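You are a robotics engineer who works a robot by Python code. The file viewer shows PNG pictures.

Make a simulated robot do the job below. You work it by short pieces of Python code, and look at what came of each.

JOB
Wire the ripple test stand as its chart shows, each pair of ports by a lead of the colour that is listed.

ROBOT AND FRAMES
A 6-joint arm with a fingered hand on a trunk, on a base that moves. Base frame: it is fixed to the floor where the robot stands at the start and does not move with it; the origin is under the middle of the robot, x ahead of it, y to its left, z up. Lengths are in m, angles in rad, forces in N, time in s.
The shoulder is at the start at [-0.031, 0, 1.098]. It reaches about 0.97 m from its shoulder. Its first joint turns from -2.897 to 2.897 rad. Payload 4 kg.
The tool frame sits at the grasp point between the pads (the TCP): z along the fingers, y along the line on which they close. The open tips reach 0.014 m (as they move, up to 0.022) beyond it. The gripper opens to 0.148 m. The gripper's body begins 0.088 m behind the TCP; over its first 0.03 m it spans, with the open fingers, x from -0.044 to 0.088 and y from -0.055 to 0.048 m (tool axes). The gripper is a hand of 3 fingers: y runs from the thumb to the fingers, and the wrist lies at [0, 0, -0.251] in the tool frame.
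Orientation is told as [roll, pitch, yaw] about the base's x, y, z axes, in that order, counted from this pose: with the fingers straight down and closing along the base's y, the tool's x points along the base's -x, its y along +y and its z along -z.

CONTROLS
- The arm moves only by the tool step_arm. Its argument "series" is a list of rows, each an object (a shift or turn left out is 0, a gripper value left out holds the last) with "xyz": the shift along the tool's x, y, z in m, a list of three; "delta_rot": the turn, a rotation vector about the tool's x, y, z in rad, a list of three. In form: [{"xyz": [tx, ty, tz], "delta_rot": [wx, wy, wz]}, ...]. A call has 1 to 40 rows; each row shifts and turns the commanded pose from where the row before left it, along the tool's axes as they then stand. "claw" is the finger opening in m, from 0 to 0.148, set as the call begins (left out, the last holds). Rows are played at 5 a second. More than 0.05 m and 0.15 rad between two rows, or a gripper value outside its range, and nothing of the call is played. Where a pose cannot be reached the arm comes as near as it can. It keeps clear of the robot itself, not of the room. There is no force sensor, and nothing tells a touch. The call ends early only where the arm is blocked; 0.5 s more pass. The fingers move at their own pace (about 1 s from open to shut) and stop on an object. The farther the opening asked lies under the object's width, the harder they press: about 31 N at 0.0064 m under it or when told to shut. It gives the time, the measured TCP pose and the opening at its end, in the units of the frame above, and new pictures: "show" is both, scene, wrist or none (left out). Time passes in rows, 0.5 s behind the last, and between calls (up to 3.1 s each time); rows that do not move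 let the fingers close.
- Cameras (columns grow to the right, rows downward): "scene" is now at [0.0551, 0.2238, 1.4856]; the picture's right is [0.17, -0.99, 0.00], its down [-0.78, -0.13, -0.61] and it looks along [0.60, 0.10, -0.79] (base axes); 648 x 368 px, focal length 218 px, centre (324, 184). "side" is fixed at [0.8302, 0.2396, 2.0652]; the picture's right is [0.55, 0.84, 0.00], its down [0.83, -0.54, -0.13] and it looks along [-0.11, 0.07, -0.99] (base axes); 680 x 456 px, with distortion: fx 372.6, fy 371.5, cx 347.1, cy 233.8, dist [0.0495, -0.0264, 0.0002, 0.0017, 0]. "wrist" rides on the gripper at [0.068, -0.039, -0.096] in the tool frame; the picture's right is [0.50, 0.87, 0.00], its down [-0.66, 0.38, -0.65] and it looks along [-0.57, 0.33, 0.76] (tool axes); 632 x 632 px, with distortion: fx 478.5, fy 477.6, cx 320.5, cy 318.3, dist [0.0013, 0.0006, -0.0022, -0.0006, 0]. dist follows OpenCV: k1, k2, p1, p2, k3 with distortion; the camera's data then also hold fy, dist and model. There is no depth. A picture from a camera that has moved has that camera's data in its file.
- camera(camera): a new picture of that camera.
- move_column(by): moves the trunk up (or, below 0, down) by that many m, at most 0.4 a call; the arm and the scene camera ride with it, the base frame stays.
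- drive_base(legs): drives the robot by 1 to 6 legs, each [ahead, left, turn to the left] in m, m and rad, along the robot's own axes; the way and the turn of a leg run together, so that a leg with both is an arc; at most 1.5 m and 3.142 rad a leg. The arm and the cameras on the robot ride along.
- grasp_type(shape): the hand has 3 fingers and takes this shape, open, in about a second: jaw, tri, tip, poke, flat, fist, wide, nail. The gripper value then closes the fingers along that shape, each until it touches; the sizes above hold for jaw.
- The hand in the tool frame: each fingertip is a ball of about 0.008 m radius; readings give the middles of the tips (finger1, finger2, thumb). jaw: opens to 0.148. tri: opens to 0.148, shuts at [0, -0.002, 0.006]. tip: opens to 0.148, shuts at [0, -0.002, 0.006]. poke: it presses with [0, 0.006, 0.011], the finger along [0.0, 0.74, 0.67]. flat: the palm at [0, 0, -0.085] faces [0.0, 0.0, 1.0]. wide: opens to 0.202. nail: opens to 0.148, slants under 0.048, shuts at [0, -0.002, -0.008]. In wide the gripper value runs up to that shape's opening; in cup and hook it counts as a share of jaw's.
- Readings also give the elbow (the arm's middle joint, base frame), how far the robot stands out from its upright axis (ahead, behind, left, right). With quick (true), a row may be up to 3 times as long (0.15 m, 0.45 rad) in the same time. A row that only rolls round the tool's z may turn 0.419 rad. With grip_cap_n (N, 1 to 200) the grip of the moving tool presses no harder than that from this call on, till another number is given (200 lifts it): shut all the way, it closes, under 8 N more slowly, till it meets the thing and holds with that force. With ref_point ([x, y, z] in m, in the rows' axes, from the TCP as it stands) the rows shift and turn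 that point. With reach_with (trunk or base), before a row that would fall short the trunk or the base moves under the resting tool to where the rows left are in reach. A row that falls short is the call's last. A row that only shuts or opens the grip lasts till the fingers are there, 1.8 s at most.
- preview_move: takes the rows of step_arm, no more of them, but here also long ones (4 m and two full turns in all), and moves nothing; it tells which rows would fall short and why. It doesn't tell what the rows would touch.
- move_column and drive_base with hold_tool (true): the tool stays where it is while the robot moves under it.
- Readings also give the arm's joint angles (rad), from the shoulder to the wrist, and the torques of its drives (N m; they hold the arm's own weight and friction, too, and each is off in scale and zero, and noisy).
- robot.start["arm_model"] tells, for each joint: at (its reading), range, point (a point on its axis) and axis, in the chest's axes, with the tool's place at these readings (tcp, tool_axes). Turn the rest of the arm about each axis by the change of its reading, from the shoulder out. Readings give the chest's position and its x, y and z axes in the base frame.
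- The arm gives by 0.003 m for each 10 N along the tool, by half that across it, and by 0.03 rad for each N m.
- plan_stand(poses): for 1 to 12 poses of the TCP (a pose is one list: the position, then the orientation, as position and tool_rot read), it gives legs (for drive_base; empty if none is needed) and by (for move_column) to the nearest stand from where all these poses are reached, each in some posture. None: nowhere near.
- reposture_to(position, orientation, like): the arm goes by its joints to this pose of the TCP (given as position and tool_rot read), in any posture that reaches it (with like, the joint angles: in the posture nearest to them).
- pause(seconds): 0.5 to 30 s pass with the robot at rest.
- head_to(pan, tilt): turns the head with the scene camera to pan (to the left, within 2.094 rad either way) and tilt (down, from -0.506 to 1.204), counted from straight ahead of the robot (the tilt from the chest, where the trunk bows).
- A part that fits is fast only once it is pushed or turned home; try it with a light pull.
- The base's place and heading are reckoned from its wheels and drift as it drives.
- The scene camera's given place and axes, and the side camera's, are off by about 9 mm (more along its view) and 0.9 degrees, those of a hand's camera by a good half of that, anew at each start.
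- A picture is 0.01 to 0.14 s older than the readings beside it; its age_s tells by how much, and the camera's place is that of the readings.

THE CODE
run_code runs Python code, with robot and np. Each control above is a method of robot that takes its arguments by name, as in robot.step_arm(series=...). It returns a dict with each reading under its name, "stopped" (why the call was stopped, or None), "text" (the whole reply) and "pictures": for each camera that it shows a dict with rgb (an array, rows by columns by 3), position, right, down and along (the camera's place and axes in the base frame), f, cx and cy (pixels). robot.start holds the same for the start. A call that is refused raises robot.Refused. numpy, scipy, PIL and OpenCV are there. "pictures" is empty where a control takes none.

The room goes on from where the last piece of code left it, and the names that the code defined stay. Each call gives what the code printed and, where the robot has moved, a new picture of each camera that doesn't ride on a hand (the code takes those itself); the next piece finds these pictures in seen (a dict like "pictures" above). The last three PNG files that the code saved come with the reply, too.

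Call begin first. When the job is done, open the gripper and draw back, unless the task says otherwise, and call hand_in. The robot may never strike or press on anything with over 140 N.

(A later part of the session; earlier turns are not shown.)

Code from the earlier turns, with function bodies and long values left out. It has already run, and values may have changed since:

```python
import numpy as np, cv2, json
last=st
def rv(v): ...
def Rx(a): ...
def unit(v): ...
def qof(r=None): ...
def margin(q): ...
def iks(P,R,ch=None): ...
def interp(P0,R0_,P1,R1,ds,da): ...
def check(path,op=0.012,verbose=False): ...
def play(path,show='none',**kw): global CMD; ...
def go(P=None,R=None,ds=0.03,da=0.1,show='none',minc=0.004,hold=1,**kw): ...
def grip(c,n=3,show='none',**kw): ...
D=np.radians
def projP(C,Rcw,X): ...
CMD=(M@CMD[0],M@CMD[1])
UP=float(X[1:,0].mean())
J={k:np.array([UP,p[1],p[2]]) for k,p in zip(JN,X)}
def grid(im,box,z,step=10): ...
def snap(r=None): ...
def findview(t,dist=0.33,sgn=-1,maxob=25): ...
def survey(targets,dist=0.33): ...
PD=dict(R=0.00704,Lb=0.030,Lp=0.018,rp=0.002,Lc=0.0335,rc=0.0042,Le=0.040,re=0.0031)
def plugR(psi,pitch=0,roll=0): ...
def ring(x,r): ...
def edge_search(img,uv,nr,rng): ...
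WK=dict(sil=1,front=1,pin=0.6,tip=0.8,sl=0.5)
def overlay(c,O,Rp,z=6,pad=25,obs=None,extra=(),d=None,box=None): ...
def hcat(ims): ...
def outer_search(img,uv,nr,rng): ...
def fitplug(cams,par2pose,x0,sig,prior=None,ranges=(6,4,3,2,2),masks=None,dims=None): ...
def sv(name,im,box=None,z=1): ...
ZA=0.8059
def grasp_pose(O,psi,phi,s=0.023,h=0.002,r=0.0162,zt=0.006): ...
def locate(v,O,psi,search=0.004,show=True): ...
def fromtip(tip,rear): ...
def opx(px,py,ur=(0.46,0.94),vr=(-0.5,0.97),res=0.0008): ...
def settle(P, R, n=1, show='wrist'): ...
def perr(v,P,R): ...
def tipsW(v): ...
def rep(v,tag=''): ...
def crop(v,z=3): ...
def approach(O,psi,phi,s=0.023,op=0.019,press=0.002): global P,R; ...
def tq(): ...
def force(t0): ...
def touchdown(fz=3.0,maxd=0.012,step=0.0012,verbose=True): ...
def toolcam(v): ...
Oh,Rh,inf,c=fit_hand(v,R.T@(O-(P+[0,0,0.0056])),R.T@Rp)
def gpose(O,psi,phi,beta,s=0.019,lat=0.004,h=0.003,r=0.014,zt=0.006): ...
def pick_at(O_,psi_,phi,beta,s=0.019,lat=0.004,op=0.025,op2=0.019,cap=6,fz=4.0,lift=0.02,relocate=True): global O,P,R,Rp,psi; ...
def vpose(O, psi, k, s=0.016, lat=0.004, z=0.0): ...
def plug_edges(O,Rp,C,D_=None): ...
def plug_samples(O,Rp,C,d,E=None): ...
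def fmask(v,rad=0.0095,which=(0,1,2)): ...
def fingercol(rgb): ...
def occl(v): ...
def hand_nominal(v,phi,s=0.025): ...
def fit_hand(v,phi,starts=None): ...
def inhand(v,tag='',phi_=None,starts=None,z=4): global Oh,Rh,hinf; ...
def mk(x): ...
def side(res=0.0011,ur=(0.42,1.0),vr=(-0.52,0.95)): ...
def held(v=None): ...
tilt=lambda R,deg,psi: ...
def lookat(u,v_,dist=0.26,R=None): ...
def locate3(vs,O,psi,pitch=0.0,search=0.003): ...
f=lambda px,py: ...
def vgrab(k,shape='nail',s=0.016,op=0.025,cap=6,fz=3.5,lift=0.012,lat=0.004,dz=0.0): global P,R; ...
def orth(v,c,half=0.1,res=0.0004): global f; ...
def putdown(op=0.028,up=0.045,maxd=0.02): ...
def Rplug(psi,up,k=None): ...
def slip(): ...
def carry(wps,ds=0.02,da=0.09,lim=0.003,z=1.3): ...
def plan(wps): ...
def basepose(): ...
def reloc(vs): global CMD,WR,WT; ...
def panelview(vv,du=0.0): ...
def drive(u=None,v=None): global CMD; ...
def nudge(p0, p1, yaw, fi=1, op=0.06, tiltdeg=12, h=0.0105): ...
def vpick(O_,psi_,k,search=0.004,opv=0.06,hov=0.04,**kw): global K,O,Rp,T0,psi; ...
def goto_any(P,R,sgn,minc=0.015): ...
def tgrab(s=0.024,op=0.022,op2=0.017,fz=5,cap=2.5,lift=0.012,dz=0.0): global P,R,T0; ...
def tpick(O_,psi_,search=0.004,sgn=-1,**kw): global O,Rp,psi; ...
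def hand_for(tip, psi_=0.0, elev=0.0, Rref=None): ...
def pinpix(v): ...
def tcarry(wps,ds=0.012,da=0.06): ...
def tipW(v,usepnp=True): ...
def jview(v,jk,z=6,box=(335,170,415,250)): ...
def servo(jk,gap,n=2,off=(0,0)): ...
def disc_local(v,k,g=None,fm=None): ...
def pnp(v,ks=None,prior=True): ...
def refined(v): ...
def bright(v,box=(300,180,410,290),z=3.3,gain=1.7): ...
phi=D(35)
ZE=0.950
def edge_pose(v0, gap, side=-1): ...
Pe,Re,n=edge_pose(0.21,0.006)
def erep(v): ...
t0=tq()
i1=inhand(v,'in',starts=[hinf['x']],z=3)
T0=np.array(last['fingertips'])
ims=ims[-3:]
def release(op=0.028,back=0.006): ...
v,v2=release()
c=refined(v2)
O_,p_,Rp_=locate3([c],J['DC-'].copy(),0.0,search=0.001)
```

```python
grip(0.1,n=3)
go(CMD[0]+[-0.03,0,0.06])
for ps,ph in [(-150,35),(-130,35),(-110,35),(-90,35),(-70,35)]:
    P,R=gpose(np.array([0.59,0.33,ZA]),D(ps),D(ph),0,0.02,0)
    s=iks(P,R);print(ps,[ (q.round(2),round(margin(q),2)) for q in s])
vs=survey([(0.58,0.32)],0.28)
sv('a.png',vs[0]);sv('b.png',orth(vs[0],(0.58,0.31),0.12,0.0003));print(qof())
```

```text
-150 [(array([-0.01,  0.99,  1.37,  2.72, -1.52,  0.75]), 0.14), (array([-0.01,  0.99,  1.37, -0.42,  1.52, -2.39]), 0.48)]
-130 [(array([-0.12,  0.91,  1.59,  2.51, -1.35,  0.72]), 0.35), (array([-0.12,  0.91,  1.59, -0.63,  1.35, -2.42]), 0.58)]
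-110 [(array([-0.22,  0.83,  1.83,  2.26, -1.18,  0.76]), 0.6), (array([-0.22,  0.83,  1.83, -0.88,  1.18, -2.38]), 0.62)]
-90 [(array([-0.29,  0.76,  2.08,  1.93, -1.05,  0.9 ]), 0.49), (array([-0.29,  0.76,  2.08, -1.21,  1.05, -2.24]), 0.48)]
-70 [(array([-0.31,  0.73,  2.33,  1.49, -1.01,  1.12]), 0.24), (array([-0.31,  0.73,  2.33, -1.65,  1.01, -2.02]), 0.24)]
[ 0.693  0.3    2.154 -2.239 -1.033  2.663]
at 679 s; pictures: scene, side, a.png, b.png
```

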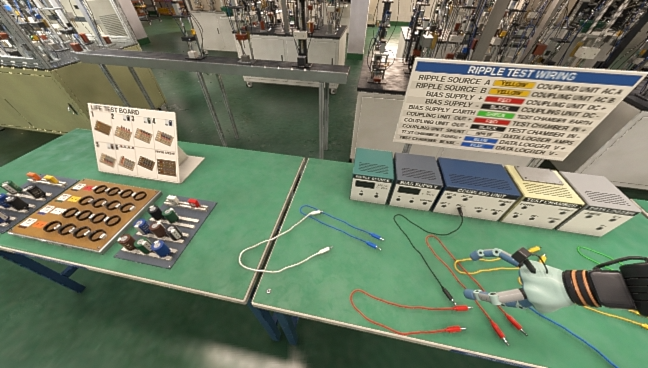

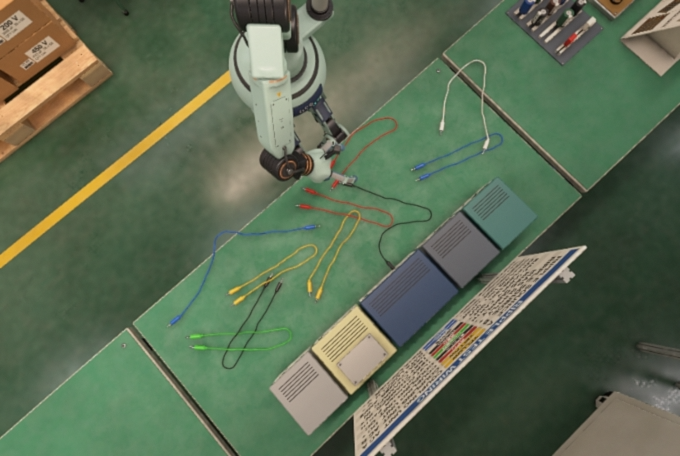

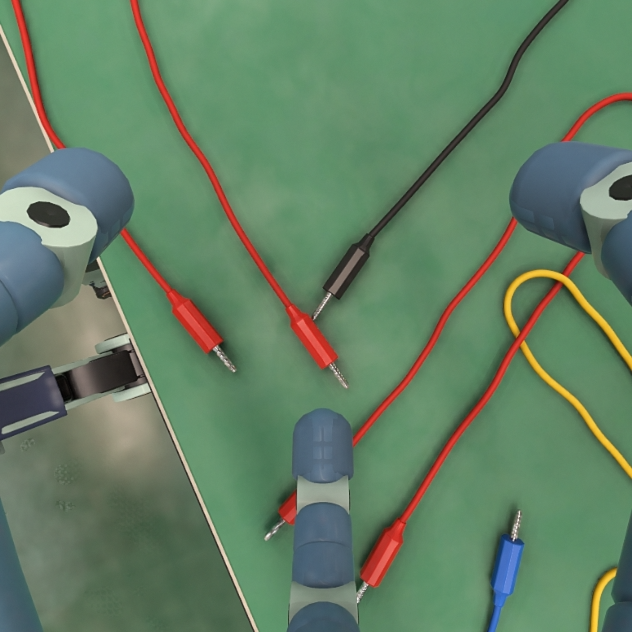

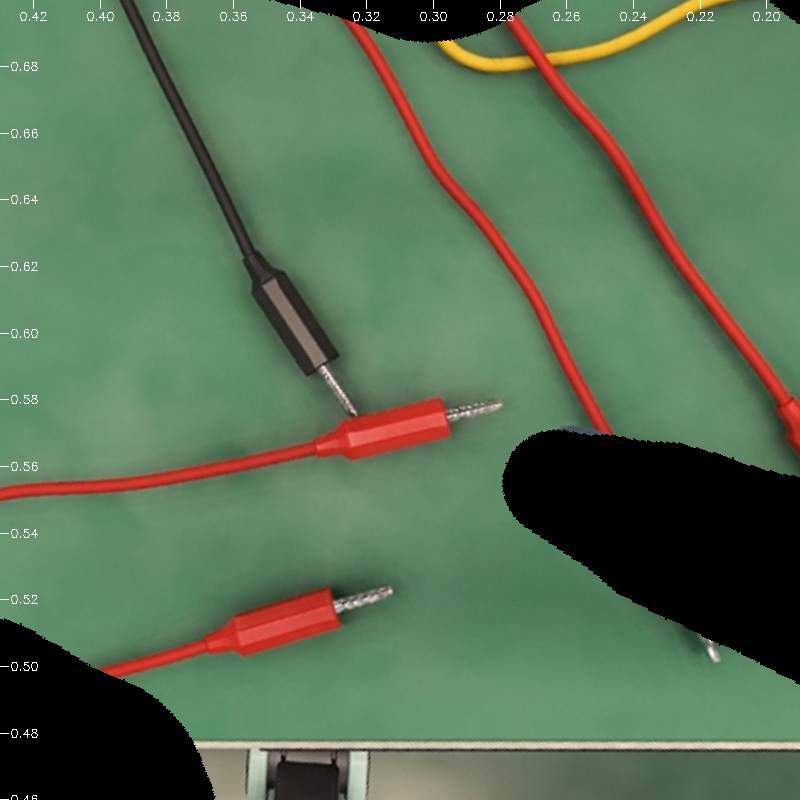

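```python
O_,psi_=fromtip(f(355,415),f(250,255));O_,psi_,Rp_=locate(vs[0],O_,psi_)
v,ims=tpick(O_,psi_)
sv('a.png',hcat(ims));print(qof())
```

```text
plug [0.59   0.3332 0.8059] psi -146.8 roll -0.0 n 63 cost 15
plug [0.5892 0.3327 0.8059] psi -146.0 roll 5.0 n 50 cost 14
down op 0.0172 err [-0.4 -1.   1.2] tq [-0.45, -19.91, 0.72, -4.15, 0.33, 0.36, -0.13] [[-9.8, 1.0, 23.1], [-22.9, -14.4, 3.5], [-23.7, 13.0, 4.1]]
shut op 0.0088 err [-0.1 -0.8  0.1] tq [-0.39, -21.49, 0.99, -4.21, 0.11, -0.27, -0.16] [[-16.5, 0.2, 14.2], [-23.1, -13.1, 4.7], [-23.3, 12.0, 4.2]]
held op 0.0083 tip [12.4  8.6 42.3] x [-0.9 -0.1 -0.7  2.6 -0.5  0.9] world psi,elev [-144.9    0.4] n 23 c 10.4 tips [[-17.4, 1.9, 13.8], [-24.4, -11.7, 5.0], [-23.8, 13.0, 2.8]]
[-0.04   0.941  1.44   2.683 -1.494  0.742]
at 704 s; pictures: scene, side, a.png
```

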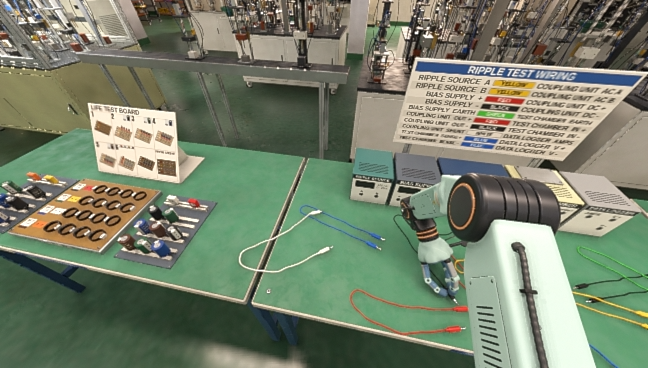

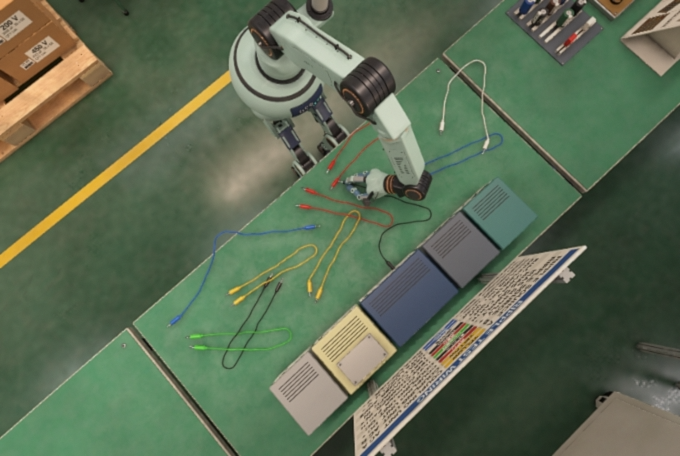

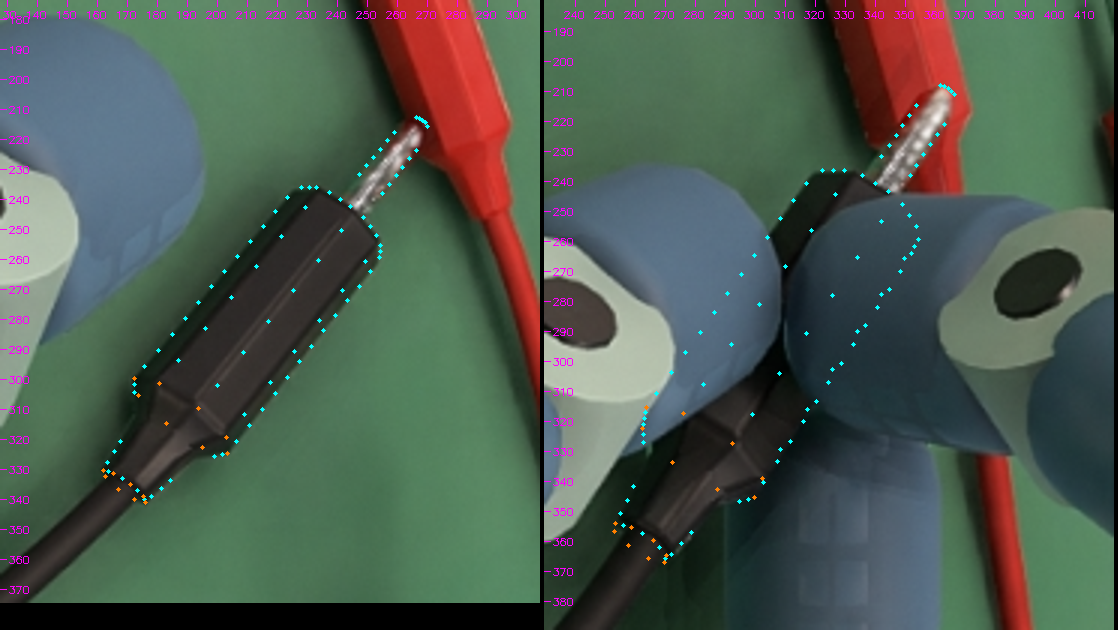

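```python
def dry(poses,ds=0.012,da=0.06):
    cur=CMD;path=[]
    for nx in poses:
        path+=interp(*cur,*nx,ds,da);cur=nx;c=check(path);print({k:(v_.tolist() if hasattr(v_,'tolist') else v_) for k,v_ in c.items()})
    return c
def pcarry(poses,ds=0.014,da=0.07,lim=0.004):
    for P_,R_ in poses:
        v=snap(go(P_,R_,ds=ds,da=da,show='wrist',minc=-0.004));print(np.round(P_,3),'slip',round(slip()*1e3,1),'op',last['opening'])
        if slip()>lim: raise RuntimeError('slip')
    return v
def edge_path(v0,pre=()):
    Pe,Re,n_=edge_pose(v0,0.03)
    ps=[hand_for(t_,D(h_),0) for t_,h_ in pre]+[hand_for([0.80,v0-0.02,0.87],D(-90),0),(Pe+[-0.06,0,-0.02],Re),(Pe,Re)]
    return ps
ps=edge_path(0.40,[([0.60,0.33,0.84],-140),([0.70,0.36,0.845],-110)])
c=dry(ps)
if c['ok'] and c['margin']>0.05 and c['box']>0.005:
    v=pcarry(ps);sv('a.png',hcat([v['rgb'],inhand(v,'edge',z=3)]))
```

```text
{'ok': True, 'margin': 0.188, 'dq': 0.02, 'q': [-0.08, 0.92, 1.38, 2.65, -1.54, 0.69], 'sing': 1.51, 'table': 0.0175, 'box': 0.0719, 'chart': 0.254}
{'ok': True, 'margin': 0.188, 'dq': 0.031, 'q': [-0.25, 0.95, 1.32, 2.37, -1.46, 0.49], 'sing': 1.46, 'table': 0.0175, 'box': 0.0701, 'chart': 0.2514}
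{'ok': True, 'margin': 0.188, 'dq': 0.031, 'q': [-0.3, 0.96, 1.2, 2.19, -1.39, 0.26], 'sing': 1.39, 'table': 0.0175, 'box': 0.0275, 'chart': 0.2108}
{'ok': True, 'margin': 0.188, 'dq': 0.068, 'q': [-0.35, 0.72, 1.57, 1.74, -1.21, 1.18], 'sing': 1.21, 'table': 0.0175, 'box': 0.0275, 'chart': 0.2108}
{'ok': True, 'margin': 0.188, 'dq': 0.068, 'q': [-0.32, 0.81, 1.3, 1.79, -1.22, 0.99], 'sing': 1.21, 'table': 0.0175, 'box': 0.0275, 'chart': 0.1907}
[0.634 0.356 0.852] slip 0.0 op 0.0083
[0.717 0.4   0.857] slip 1.1 op 0.009
[0.802 0.423 0.882] slip 1.7 op 0.0071
[0.829 0.425 0.965] slip 1.6 op 0.0077
[0.889 0.425 0.985] slip 1.6 op 0.0077
edge op 0.0077 tip [12.7  6.2 43.1] x [-0.9  1.6 -1.5  9.3  1.5  3.7] world psi,elev [-86.7   0.5] n 27 c 11.7 tips [[-19.5, 2.8, 14.3], [-24.9, -11.5, 5.4], [-23.5, 12.7, 2.2]]
at 713 s; pictures: scene, side, a.png
```

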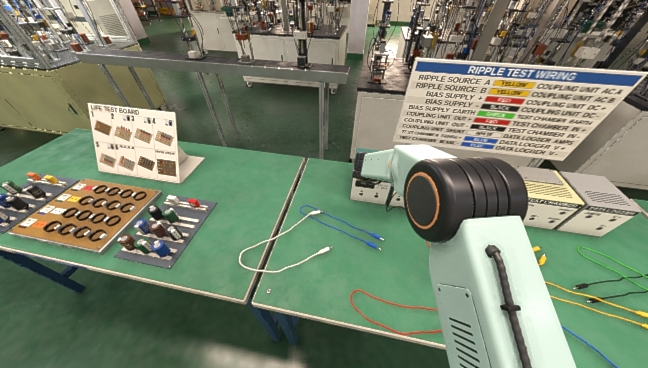

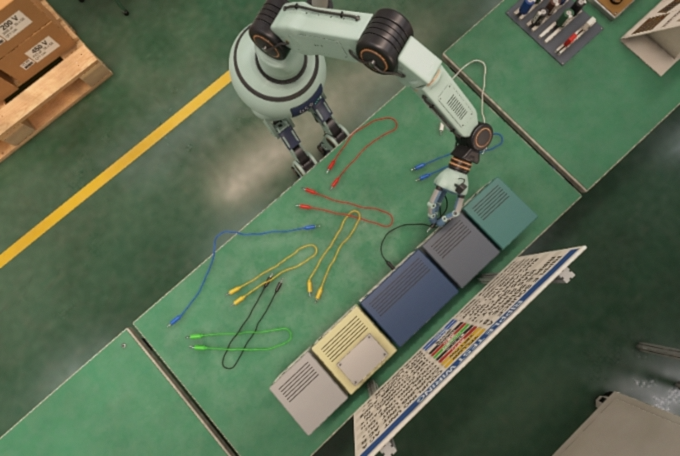

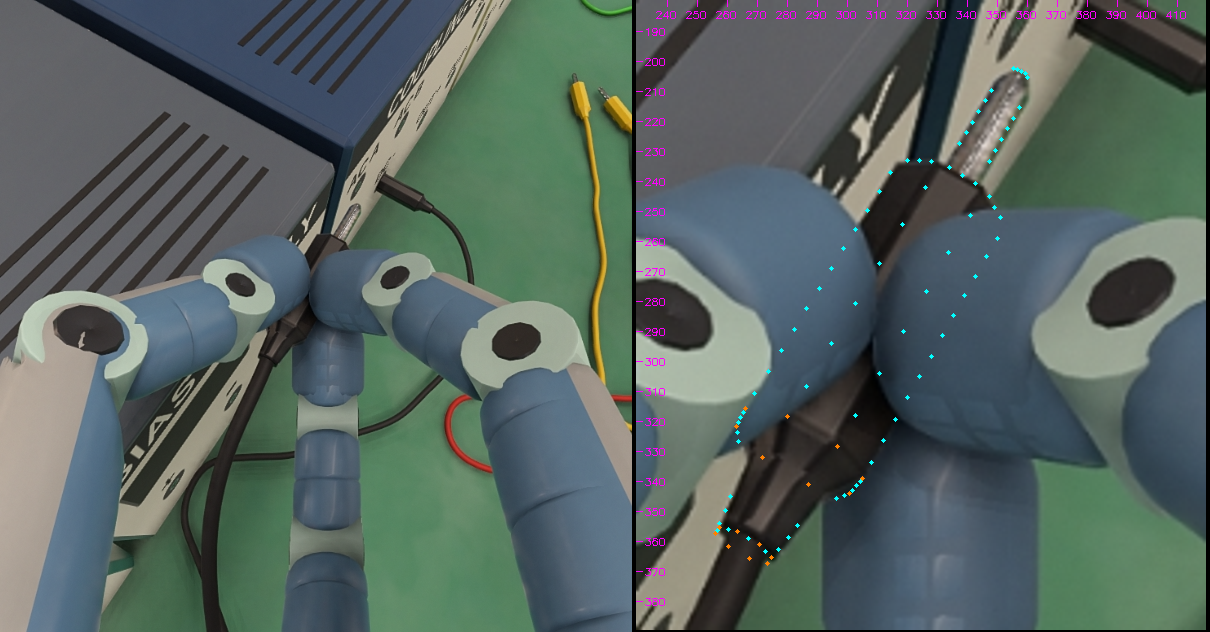

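```python
def seat1(v0,fmax=9.0):
    global n,t0
    Pe,Re,n=edge_pose(v0,0.005)
    v=snap(go(Pe,Re,ds=0.008,minc=-0.01,hold=2,show='wrist'))
    v=settle(Pe,Re,1);t0=tq();erep(v)
    go(CMD[0]-n*0.004,ds=0.002,minc=-0.02,hold=0)
    for i in range(9):
        play([(CMD[0]-n*0.0017,CMD[1])]);F=force(t0)
        if F@n>fmax: break
    v=snap();print('steps',i+1);erep(v);ims=[crop(v,2)]
    v=snap(grip(0.015,n=5,show='wrist'));erep(v);ims.append(crop(v,2))
    return v,ims
v,ims=seat1(0.40);sv('a.png',hcat(ims))
```

```text
belly 4.6 lat 0.8 F [0. 0. 0.] tips n [25.2 13.8 13.9] b [  1.3 -10.6  13.3] r [ 5.7 14.9 12.7] 0.0076
steps 5
belly -3.3 lat 2.8 F [-6.7  0.9  9.2] tips n [18.3  8.5  6.8] b [ 5.3 -8.4 15.6] r [ 7.7 13.6 12.4] 0.0089
belly -5.8 lat 2.3 F [-1.8  0.8  3.1] tips n [19.3  4.9  2.9] b [  4.5 -10.9  16.6] r [11.8 15.7 14.4] 0.0143
at 720 s; pictures: scene, side, a.png
```

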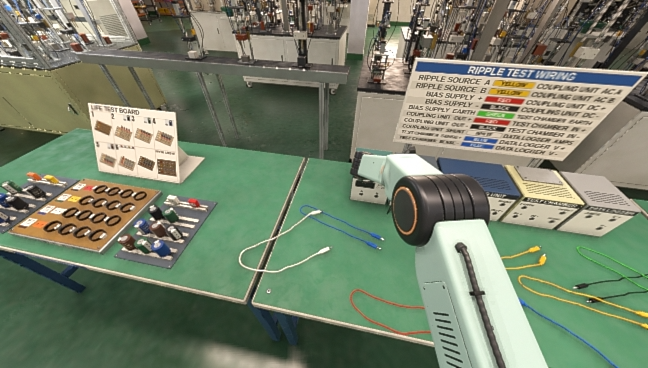

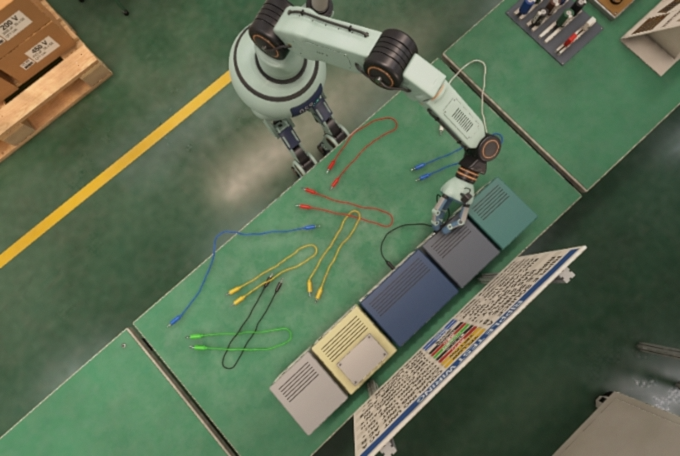

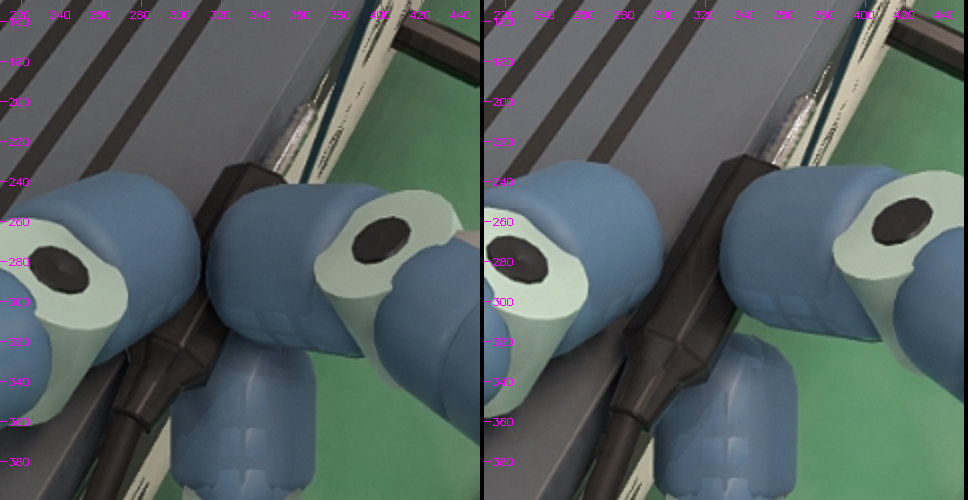

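```python
def seated_starts():
    return [[0,0,0.001,0,0.2,0],[0.002,0,0,0,0.3,0],[-0.002,0,0,0,0.25,0],[0,0,-0.001,0.39,0.3,0],[0,0,0.003,0,0.1,0],[0,0,-0.001,-0.2,0.3,0.05],[0,0,0,0.2,0.25,-0.05]]
def seat2(fpre=6.0):
    global T0
    b_=unit([1,0,1]);v=snap();tw=tipsW(v)-np.array([UP,0,ZE]);lat=float((tw[1:]@b_).mean())
    play([(CMD[0]-b_*np.clip(0.6*lat,-0.002,0.002),CMD[1])])
    for i in range(3):
        if force(t0)@n>fpre: break
        play([(CMD[0]-n*0.0014,CMD[1])])
    v=snap();erep(v)
    v=snap(grip(0.0,n=7,show='wrist',grip_cap_n=4));erep(v)
    v=snap(grip(0.0,n=4,show='wrist',grip_cap_n=8));erep(v);ims=[crop(v,2)]
    go(CMD[0]+n*0.015,ds=0.004,minc=-0.02,hold=0)
    v=snap(go(CMD[0]+[-0.05,0,0.005],ds=0.012,minc=-0.02,show='wrist',hold=2));T0=np.array(last['fingertips'])
    ims.append(inhand(v,'seated',starts=seated_starts(),z=3))
    return v,ims
v,ims=seat2();sv('a.png',hcat(ims))
```

```text
belly -5.7 lat -0.0 F [-3.4  0.8  5.4] tips n [19.5  4.9  2.8] b [  2.4 -13.3  14.7] r [12.1 15.7 15. ] 0.0133
belly -7.1 lat -0.4 F [-3.1 -0.1  3.2] tips n [18.3  3.7  2.2] b [  0.4 -11.9  12.7] r [12.3 14.1 13.1] 0.0129
belly -6.8 lat -0.1 F [-3.6 -0.3  3.8] tips n [18.6  6.   3.3] b [  0.7 -11.3  13.1] r [12.3 13.1 12.9] 0.0127
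seated op 0.0107 tip [15.   7.5 42.8] x [0.4 0.8 2.6 3.3 7.3 3. ] world psi,elev [-86.3  -4.6] n 29 c 12.8 tips [[-17.4, 1.8, 12.4], [-26.3, -11.4, -0.8], [-24.2, 12.2, -5.0]]
at 727 s; pictures: scene, side, a.png
```

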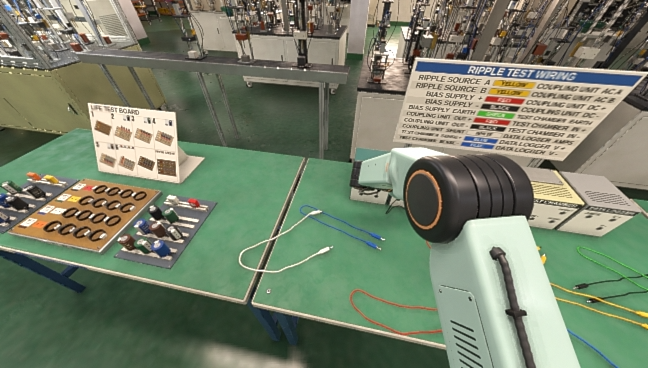

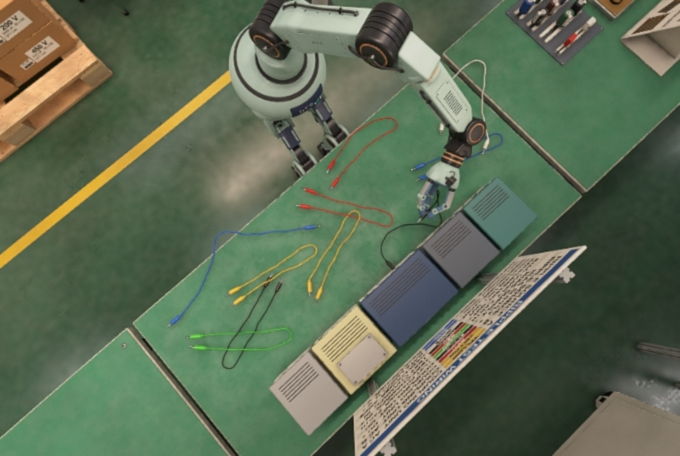

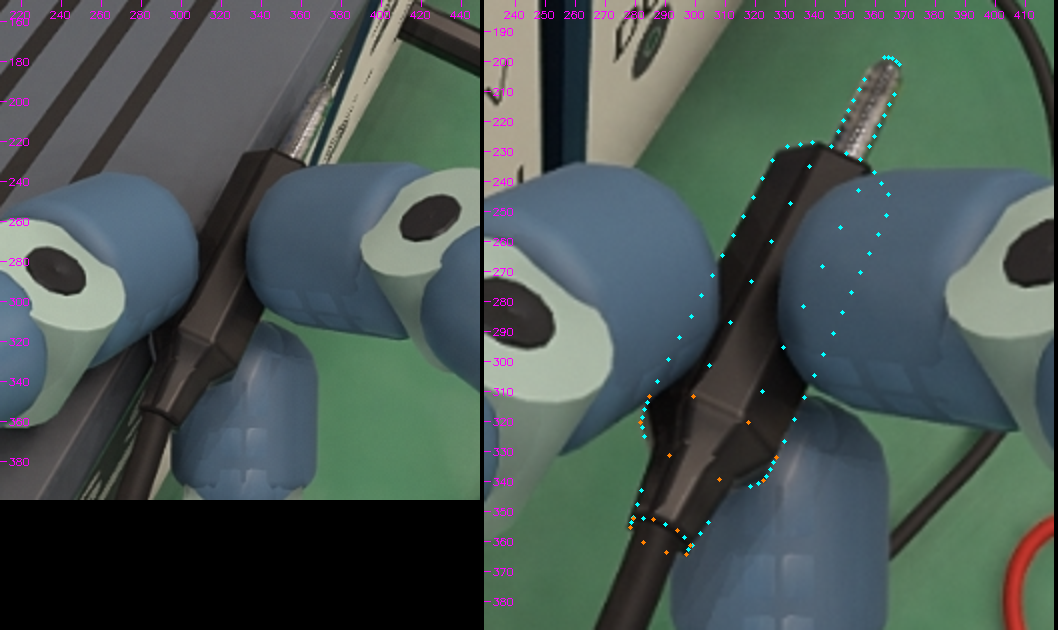

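```python
def refit(v,tag='fit'):
    x=hinf['x'];return inhand(v,tag,starts=[x,x+[0,0,0,0,0.08,0],x+[0,0,0,0,-0.06,0],x+[0.001,0,0,0.2,0,0],x+[0,0,0,-0.2,0.04,0]],z=3)
def front(jk):
    global T0
    j=J[jk];t,a_,_=tipW(snap(),False);zz=j[2]
    wp=[([0.85,t[1]+(j[1]-t[1])*0.4,0.955],-60),([0.855,t[1]+(j[1]-t[1])*0.8,zz+0.05],-25),([0.865,j[1],zz+0.012],0)]
    ps=[hand_for(t_,D(h_),0) for t_,h_ in wp];c=dry(ps)
    assert c['ok'] and c['margin']>0.03 and c['box']>0.003
    v=pcarry(ps,lim=0.005);refit(v);T0=np.array(last['fingertips'])
    v=pcarry([hand_for(j+[-0.035,0,0])]);ims=[v['rgb'],refit(v)];T0=np.array(last['fingertips'])
    return v,ims
def lineup(jk,off=(0,0)):
    v=pcarry([hand_for(J[jk]+[-0.007,0,0])]);i1=refit(v)
    v=servo(jk,0.003,n=2,off=off);p_=pinpix(v).astype(int)
    return v,[i1,jview(v,jk,6,(p_[0]-40,p_[1]-40,p_[0]+40,p_[1]+45))]
v,ims=front('B-');sv('a.png',hcat(ims))
v,ims=lineup('B-');sv('b.png',hcat(ims))
```

```text
{'ok': True, 'margin': 0.759, 'dq': 0.053, 'q': [-0.36, 0.72, 1.58, 1.78, -1.18, 0.27], 'sing': 1.18, 'table': 0.1411, 'box': 0.0493, 'chart': 0.2234}
{'ok': True, 'margin': 0.507, 'dq': 0.102, 'q': [-0.24, 0.64, 2.06, 0.87, -0.91, 0.77], 'sing': 0.91, 'table': 0.083, 'box': 0.0493, 'chart': 0.2234}
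{'ok': True, 'margin': 0.427, 'dq': 0.103, 'q': [-0.0, 0.71, 2.14, 0.05, -0.94, 1.04], 'sing': 0.9, 'table': 0.045, 'box': 0.0493, 'chart': 0.2234}
[0.828 0.439 0.96 ] slip 1.2 op 0.0108
[0.814 0.438 0.9  ] slip 1.2 op 0.0107
[0.819 0.428 0.862] slip 1.4 op 0.0105
fit op 0.0105 tip [12.4  7.2 43.7] x [-0.6  0.1  1.  -1.7 11.   1. ] world psi,elev [-2.1 -3.8] n 27 c 12.3 tips [[-19.6, 0.3, 12.3], [-24.7, -11.3, -1.2], [-24.1, 12.1, -4.1]]
[0.841 0.428 0.85 ] slip 1.2 op 0.0105
fit op 0.0105 tip [ 7.3  8.3 47.6] x [ 1.1 -1.4 -2.1  7.2 17.4 -4.5] world psi,elev [-5.2 -6.5] n 23 c 9.2 tips [[-23.5, 2.2, 12.7], [-25.9, -12.7, 0.1], [-27.0, 10.7, -5.8]]
[0.866 0.427 0.849] slip 0.0 op 0.0104
fit op 0.0104 tip [ 6.8  8.1 48.2] x [ 1.4 -1.5 -2.6  6.9 18.4 -4.4] world psi,elev [ 0.2 -1.1] n 22 c 6.3 tips [[-24.1, 2.2, 12.6], [-26.4, -12.6, -0.1], [-27.4, 10.8, -5.9]]
servo [-1.55  0.67 -0.23] dir [ 0.2 -1.1] ['B+', 'B-', 'DC+']
at 738 s; pictures: scene, side, a.png, b.png
```

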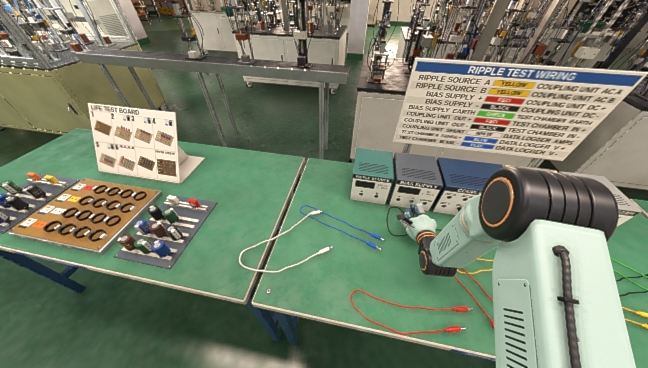

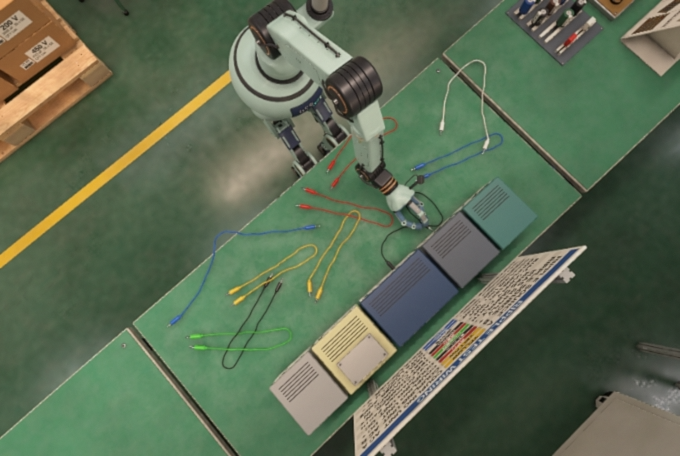

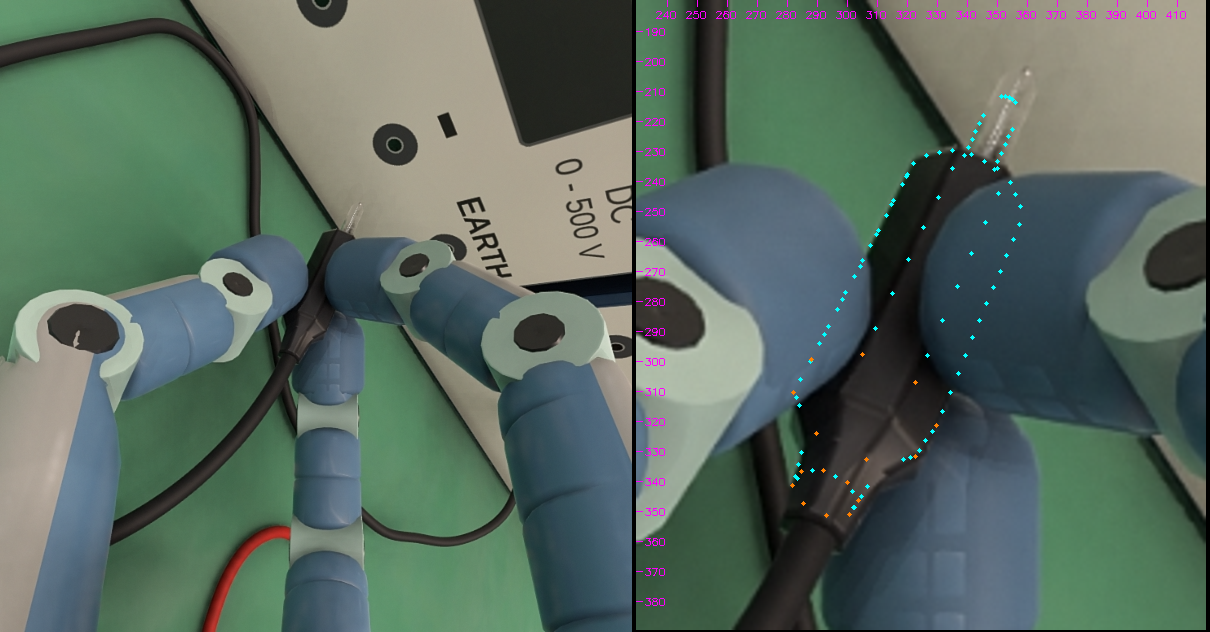

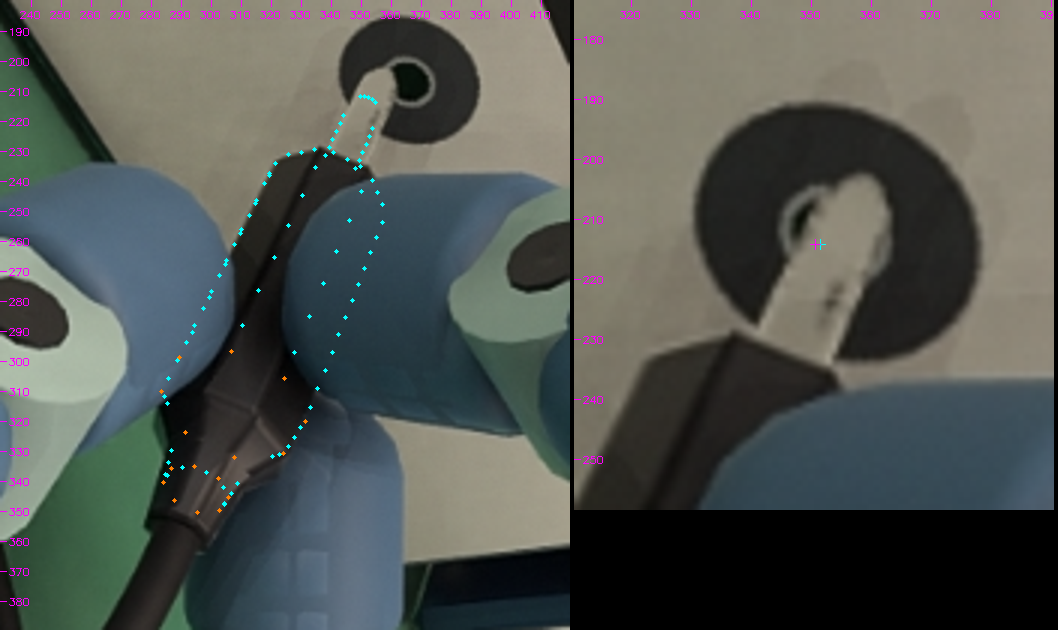

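```python
v=snap(play([(CMD[0]+[-0.004,0,0],CMD[1])]*2,show='wrist'))
def fit_hand2(v,inits,sax=None,ranges=(5,3,2,2),verbose=False,dn=0.0124):
    c=toolcam(v);m=occl(v);T=v['tips'];out=[]
    def prior(O,Rp):
        q=(T-O)@Rp;d=np.hypot(q[:,1],q[:,2])
        r=[(d[1]-d[2])/0.0008,(d[0]-dn)/0.0008,(d[1]+d[2]-2*dn)/0.0015]
        if sax is not None: r.append((q[:,0].mean()-sax)/0.0006)
        return np.array(r)
    for O0,R0_ in inits:
        C0=O0-R0_[:,0]*0.023   # turn about the gripped part
        def p2(x):
            R=R0_@rv([0,x[4],x[5]])@Rx(x[3]);return C0+R0_@x[:3]+R[:,0]*0.023,R
        x,inf=fitplug([c],p2,np.zeros(6),np.array([.003,.003,.003,.3,.15,.15]),masks=[m],ranges=ranges,prior=prior)
        O,Rp=p2(x);C,Rk,E,mm,nr,w=inf['obs'][0]
        e=((projP(C,Rk,plug_samples(O,Rp,C,PD,E)[0])-mm)*nr).sum(1)
        sc=float((w*np.exp(-0.5*(e/0.7)**2)).sum()-0.5*(prior(O,Rp)**2).sum());out.append((sc,O,Rp))
    out.sort(key=lambda o:-o[0])
    if verbose:
        for sc,O,Rp in out: print(round(sc,1),((O+Rp[:,0]*0.018)*1e3).round(1),(((T-O)@Rp)[:,0].mean()*1e3).round(1))
    return out,c
def variants(O,R,pitches=(0,0.07,-0.07,0.14),yaws=(0,),rolls=(0,0.39),ax=(0,)):
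    C0=O-R[:,0]*0.023;o=[]
    for p_ in pitches:
        for y_ in yaws:
            for r_ in rolls:
                for a_ in ax:
                    Rn=R@rv([0,p_,y_])@Rx(r_);o.append((C0+Rn[:,0]*(0.023+a_),Rn))
    return o
def refit(v,tag='fit',keep=True,verbose=False,**kw):
    global Oh,Rh,SAX
    out,c=fit_hand2(v,variants(Oh,Rh,**kw),SAX if keep else None,verbose=verbose);sc,Oh,Rh=out[0]
    q=(v['tips']-Oh)@Rh
    if not keep: SAX=float(q[:,0].mean())
    tip=Oh+Rh[:,0]*0.018;aw=v['tool'][1]@Rh[:,0];sp=[round(float(np.linalg.norm(o[1]+o[2][:,0]*0.018-tip))*1e3,1) for o in out[1:3]]
    print(tag,'score',round(sc,1),'next',[round(o[0],1) for o in out[1:3]],sp,'tip',(tip*1e3).round(1),'tilt',np.degrees(np.arccos(Rh[2,0])).round(1),'world',np.degrees([np.arctan2(aw[1],aw[0]),np.arcsin(aw[2])]).round(1),'tips',(q*1e3).round(1).tolist())
    return overlay(c,Oh,Rh,z=3,box=(230,180,420,390))
O0_,R0__=hand_nominal(v,phi);x=np.array([-0.0006,0.0001,0.001,-0.03,D(11),D(1)])
Oh,Rh=O0_+R0__@x[:3],R0__@rv([0,x[4],x[5]])@Rx(x[3]);SAX=-0.0228
i1=refit(v,keep=False,verbose=True,ax=(0,0.002,-0.002));sv('a.png',i1)
```

```text
22.6 [16.6  5.5 39.6] -20.5
22.2 [11.2  6.9 44.2] -23.0
21.9 [11.7  7.4 43.9] -22.9
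21.8 [11.7  7.4 43.8] -22.9
21.8 [11.7  7.4 43.9] -22.9
21.8 [11.7  7.4 43.8] -22.8
21.8 [11.7  7.4 43.8] -22.8
21.5 [11.7  7.4 43.9] -22.9
21.4 [11.2  6.9 44.2] -23.0
21.3 [ 6.7  8.5 48.2] -26.0
21.3 [ 6.8  8.4 48.1] -25.9
19.3 [11.2  6.9 44.3] -23.1
18.8 [16.5  5.7 39.9] -20.8
18.8 [16.5  5.7 39.9] -20.7
18.8 [16.5  5.8 40. ] -20.8
18.7 [16.5  5.7 39.9] -20.8
18.6 [16.5  5.7 39.9] -20.8
18.6 [ 8.9  7.3 44.6] -22.8
17.9 [14.2  7.6 45.6] -25.3
17.4 [13.3  6.9 43. ] -22.5
17.4 [13.3  6.9 42.9] -22.4
16.6 [ 8.1  7.2 44.3] -22.3
16.3 [10.1  7.6 44.2] -22.7
10.7 [ 4.9  4.2 47.7] -24.6
fit score 22.6 next [22.2, 21.9] [7.2, 6.8] tip [16.6  5.5 39.6] tilt 30.6 world [10.4 12.3] tips [[-16.2, 1.4, 11.7], [-23.9, -12.4, -0.0], [-21.5, 10.9, -5.9]]
at 739 s; pictures: scene, side, a.png
```

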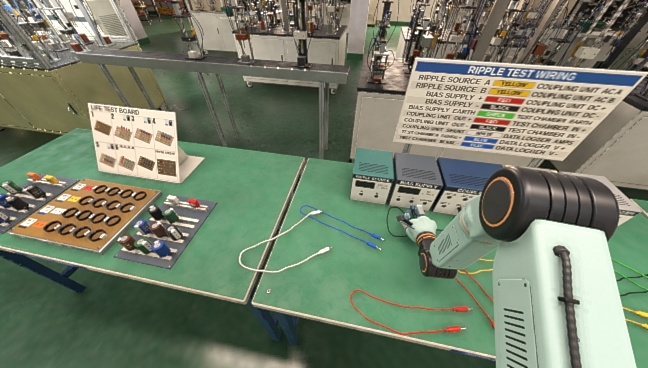

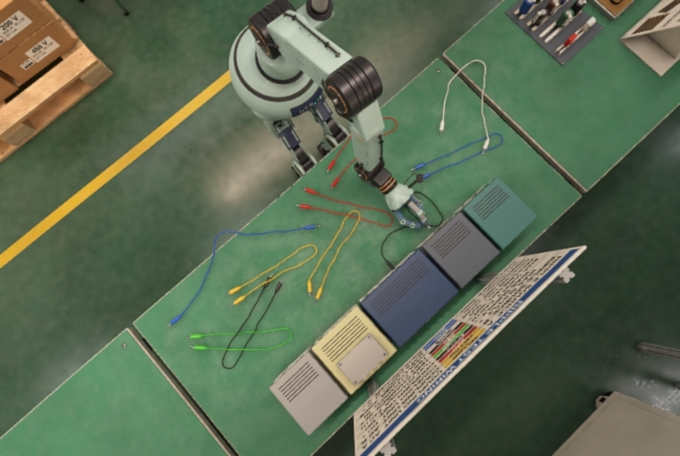

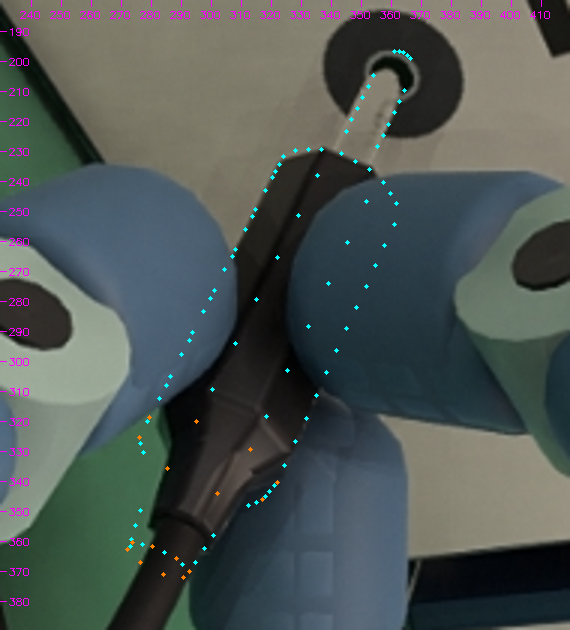

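```python
Oh,Rh=O0_+R0__@x[:3],R0__@rv([0,x[4],x[5]])@Rx(x[3]);SAX=-0.0228
i1=refit(v,verbose=True)
v=snap(go(*hand_for(J['B-']+[-0.006,0,0]),ds=0.005,da=0.03,minc=-0.004,show='wrist'));i2=refit(v)
v=servo('B-',0.003,n=2);p_=pinpix(v).astype(int)
sv('a.png',hcat([i1,i2,jview(v,'B-',6,(p_[0]-40,p_[1]-40,p_[0]+40,p_[1]+45))]))
```

```text
21.9 [11.7  7.4 43.8] -22.8
21.8 [11.7  7.4 43.8] -22.8
21.4 [11.2  6.9 44.2] -22.9
18.4 [12.5  6.8 43.6] -22.7
15.2 [16.2  6.  40.7] -21.3
15.1 [16.2  5.9 40.7] -21.3
15.0 [ 7.   7.3 44.8] -22.6
8.2 [ 5.2  4.4 47. ] -24.0
fit score 21.9 next [21.8, 21.4] [0.0, 0.8] tip [11.7  7.4 43.8] tilt 22.9 world [4.5 5.2] tips [[-19.8, -0.2, 12.1], [-24.6, -12.1, -2.8], [-24.1, 12.0, -4.1]]
fit score 24.4 next [22.6, 22.4] [0.1, 1.1] tip [11.2  6.9 44.1] tilt 21.6 world [-0.2 -1.1] tips [[-19.3, 0.1, 13.5], [-24.4, -12.5, -3.2], [-24.0, 11.6, -4.3]]
servo [-3.23 -0.37  0.47] dir [-0.2 -1.2] ['B+', 'B-']
at 742 s; pictures: scene, side, a.png
```

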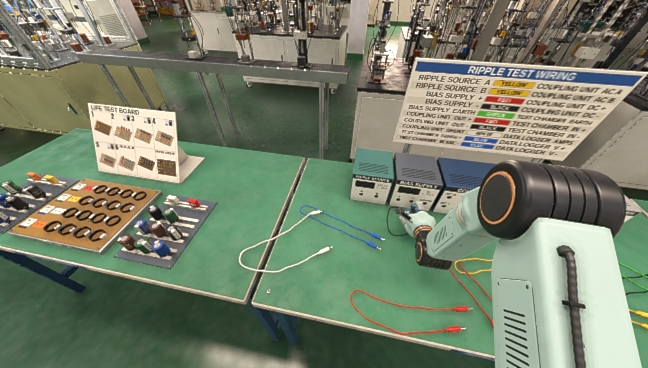

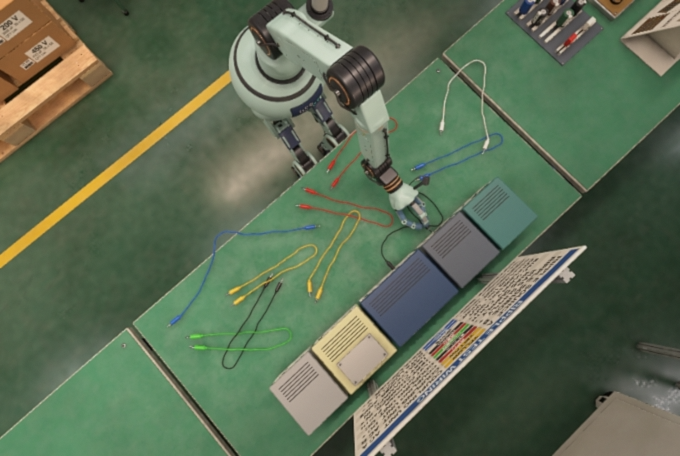

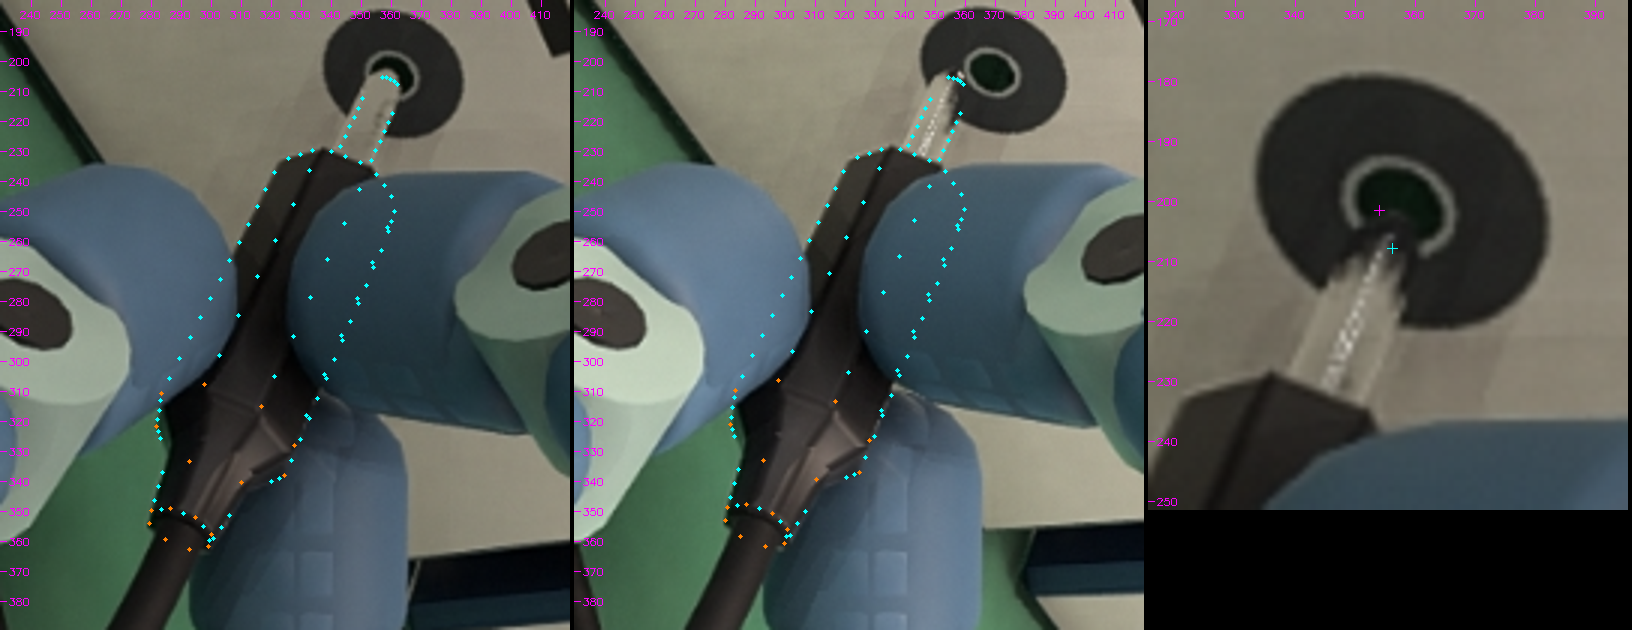

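```python
print(WK)
out,c=fit_hand2(v,variants(Oh,Rh,pitches=(-0.07,-0.035,0,0.035),yaws=(0,0.035,0.07),rolls=(0,)),SAX,ranges=(3,2,2),verbose=True)
sv('a.png',hcat([overlay(c,o[1],o[2],z=5,box=(270,190,380,380)) for o in (out[0],out[3],out[6])]))
```

```text
{'sil': 1, 'front': 1, 'pin': 0.6, 'tip': 1.0, 'sl': 0.5, 'in': 0.6, 'rear': 0.8, 'end': 0.4}
23.4 [12.5  6.3 43.7] -23.0
23.3 [13.   6.3 43.3] -22.8
23.2 [12.9  6.3 43.4] -22.9
23.0 [13.   6.2 43.3] -22.8
22.7 [13.   6.2 43.3] -22.7
22.6 [13.1  6.2 43.1] -22.7
22.6 [13.1  6.2 43.1] -22.6
22.6 [13.1  6.2 43.2] -22.7
22.4 [13.   6.2 43.2] -22.7
21.9 [12.9  6.2 43.3] -22.8
21.9 [13.   6.2 43.2] -22.7
18.8 [15.9  5.7 42.7] -23.2
at 742 s; pictures: a.png
```

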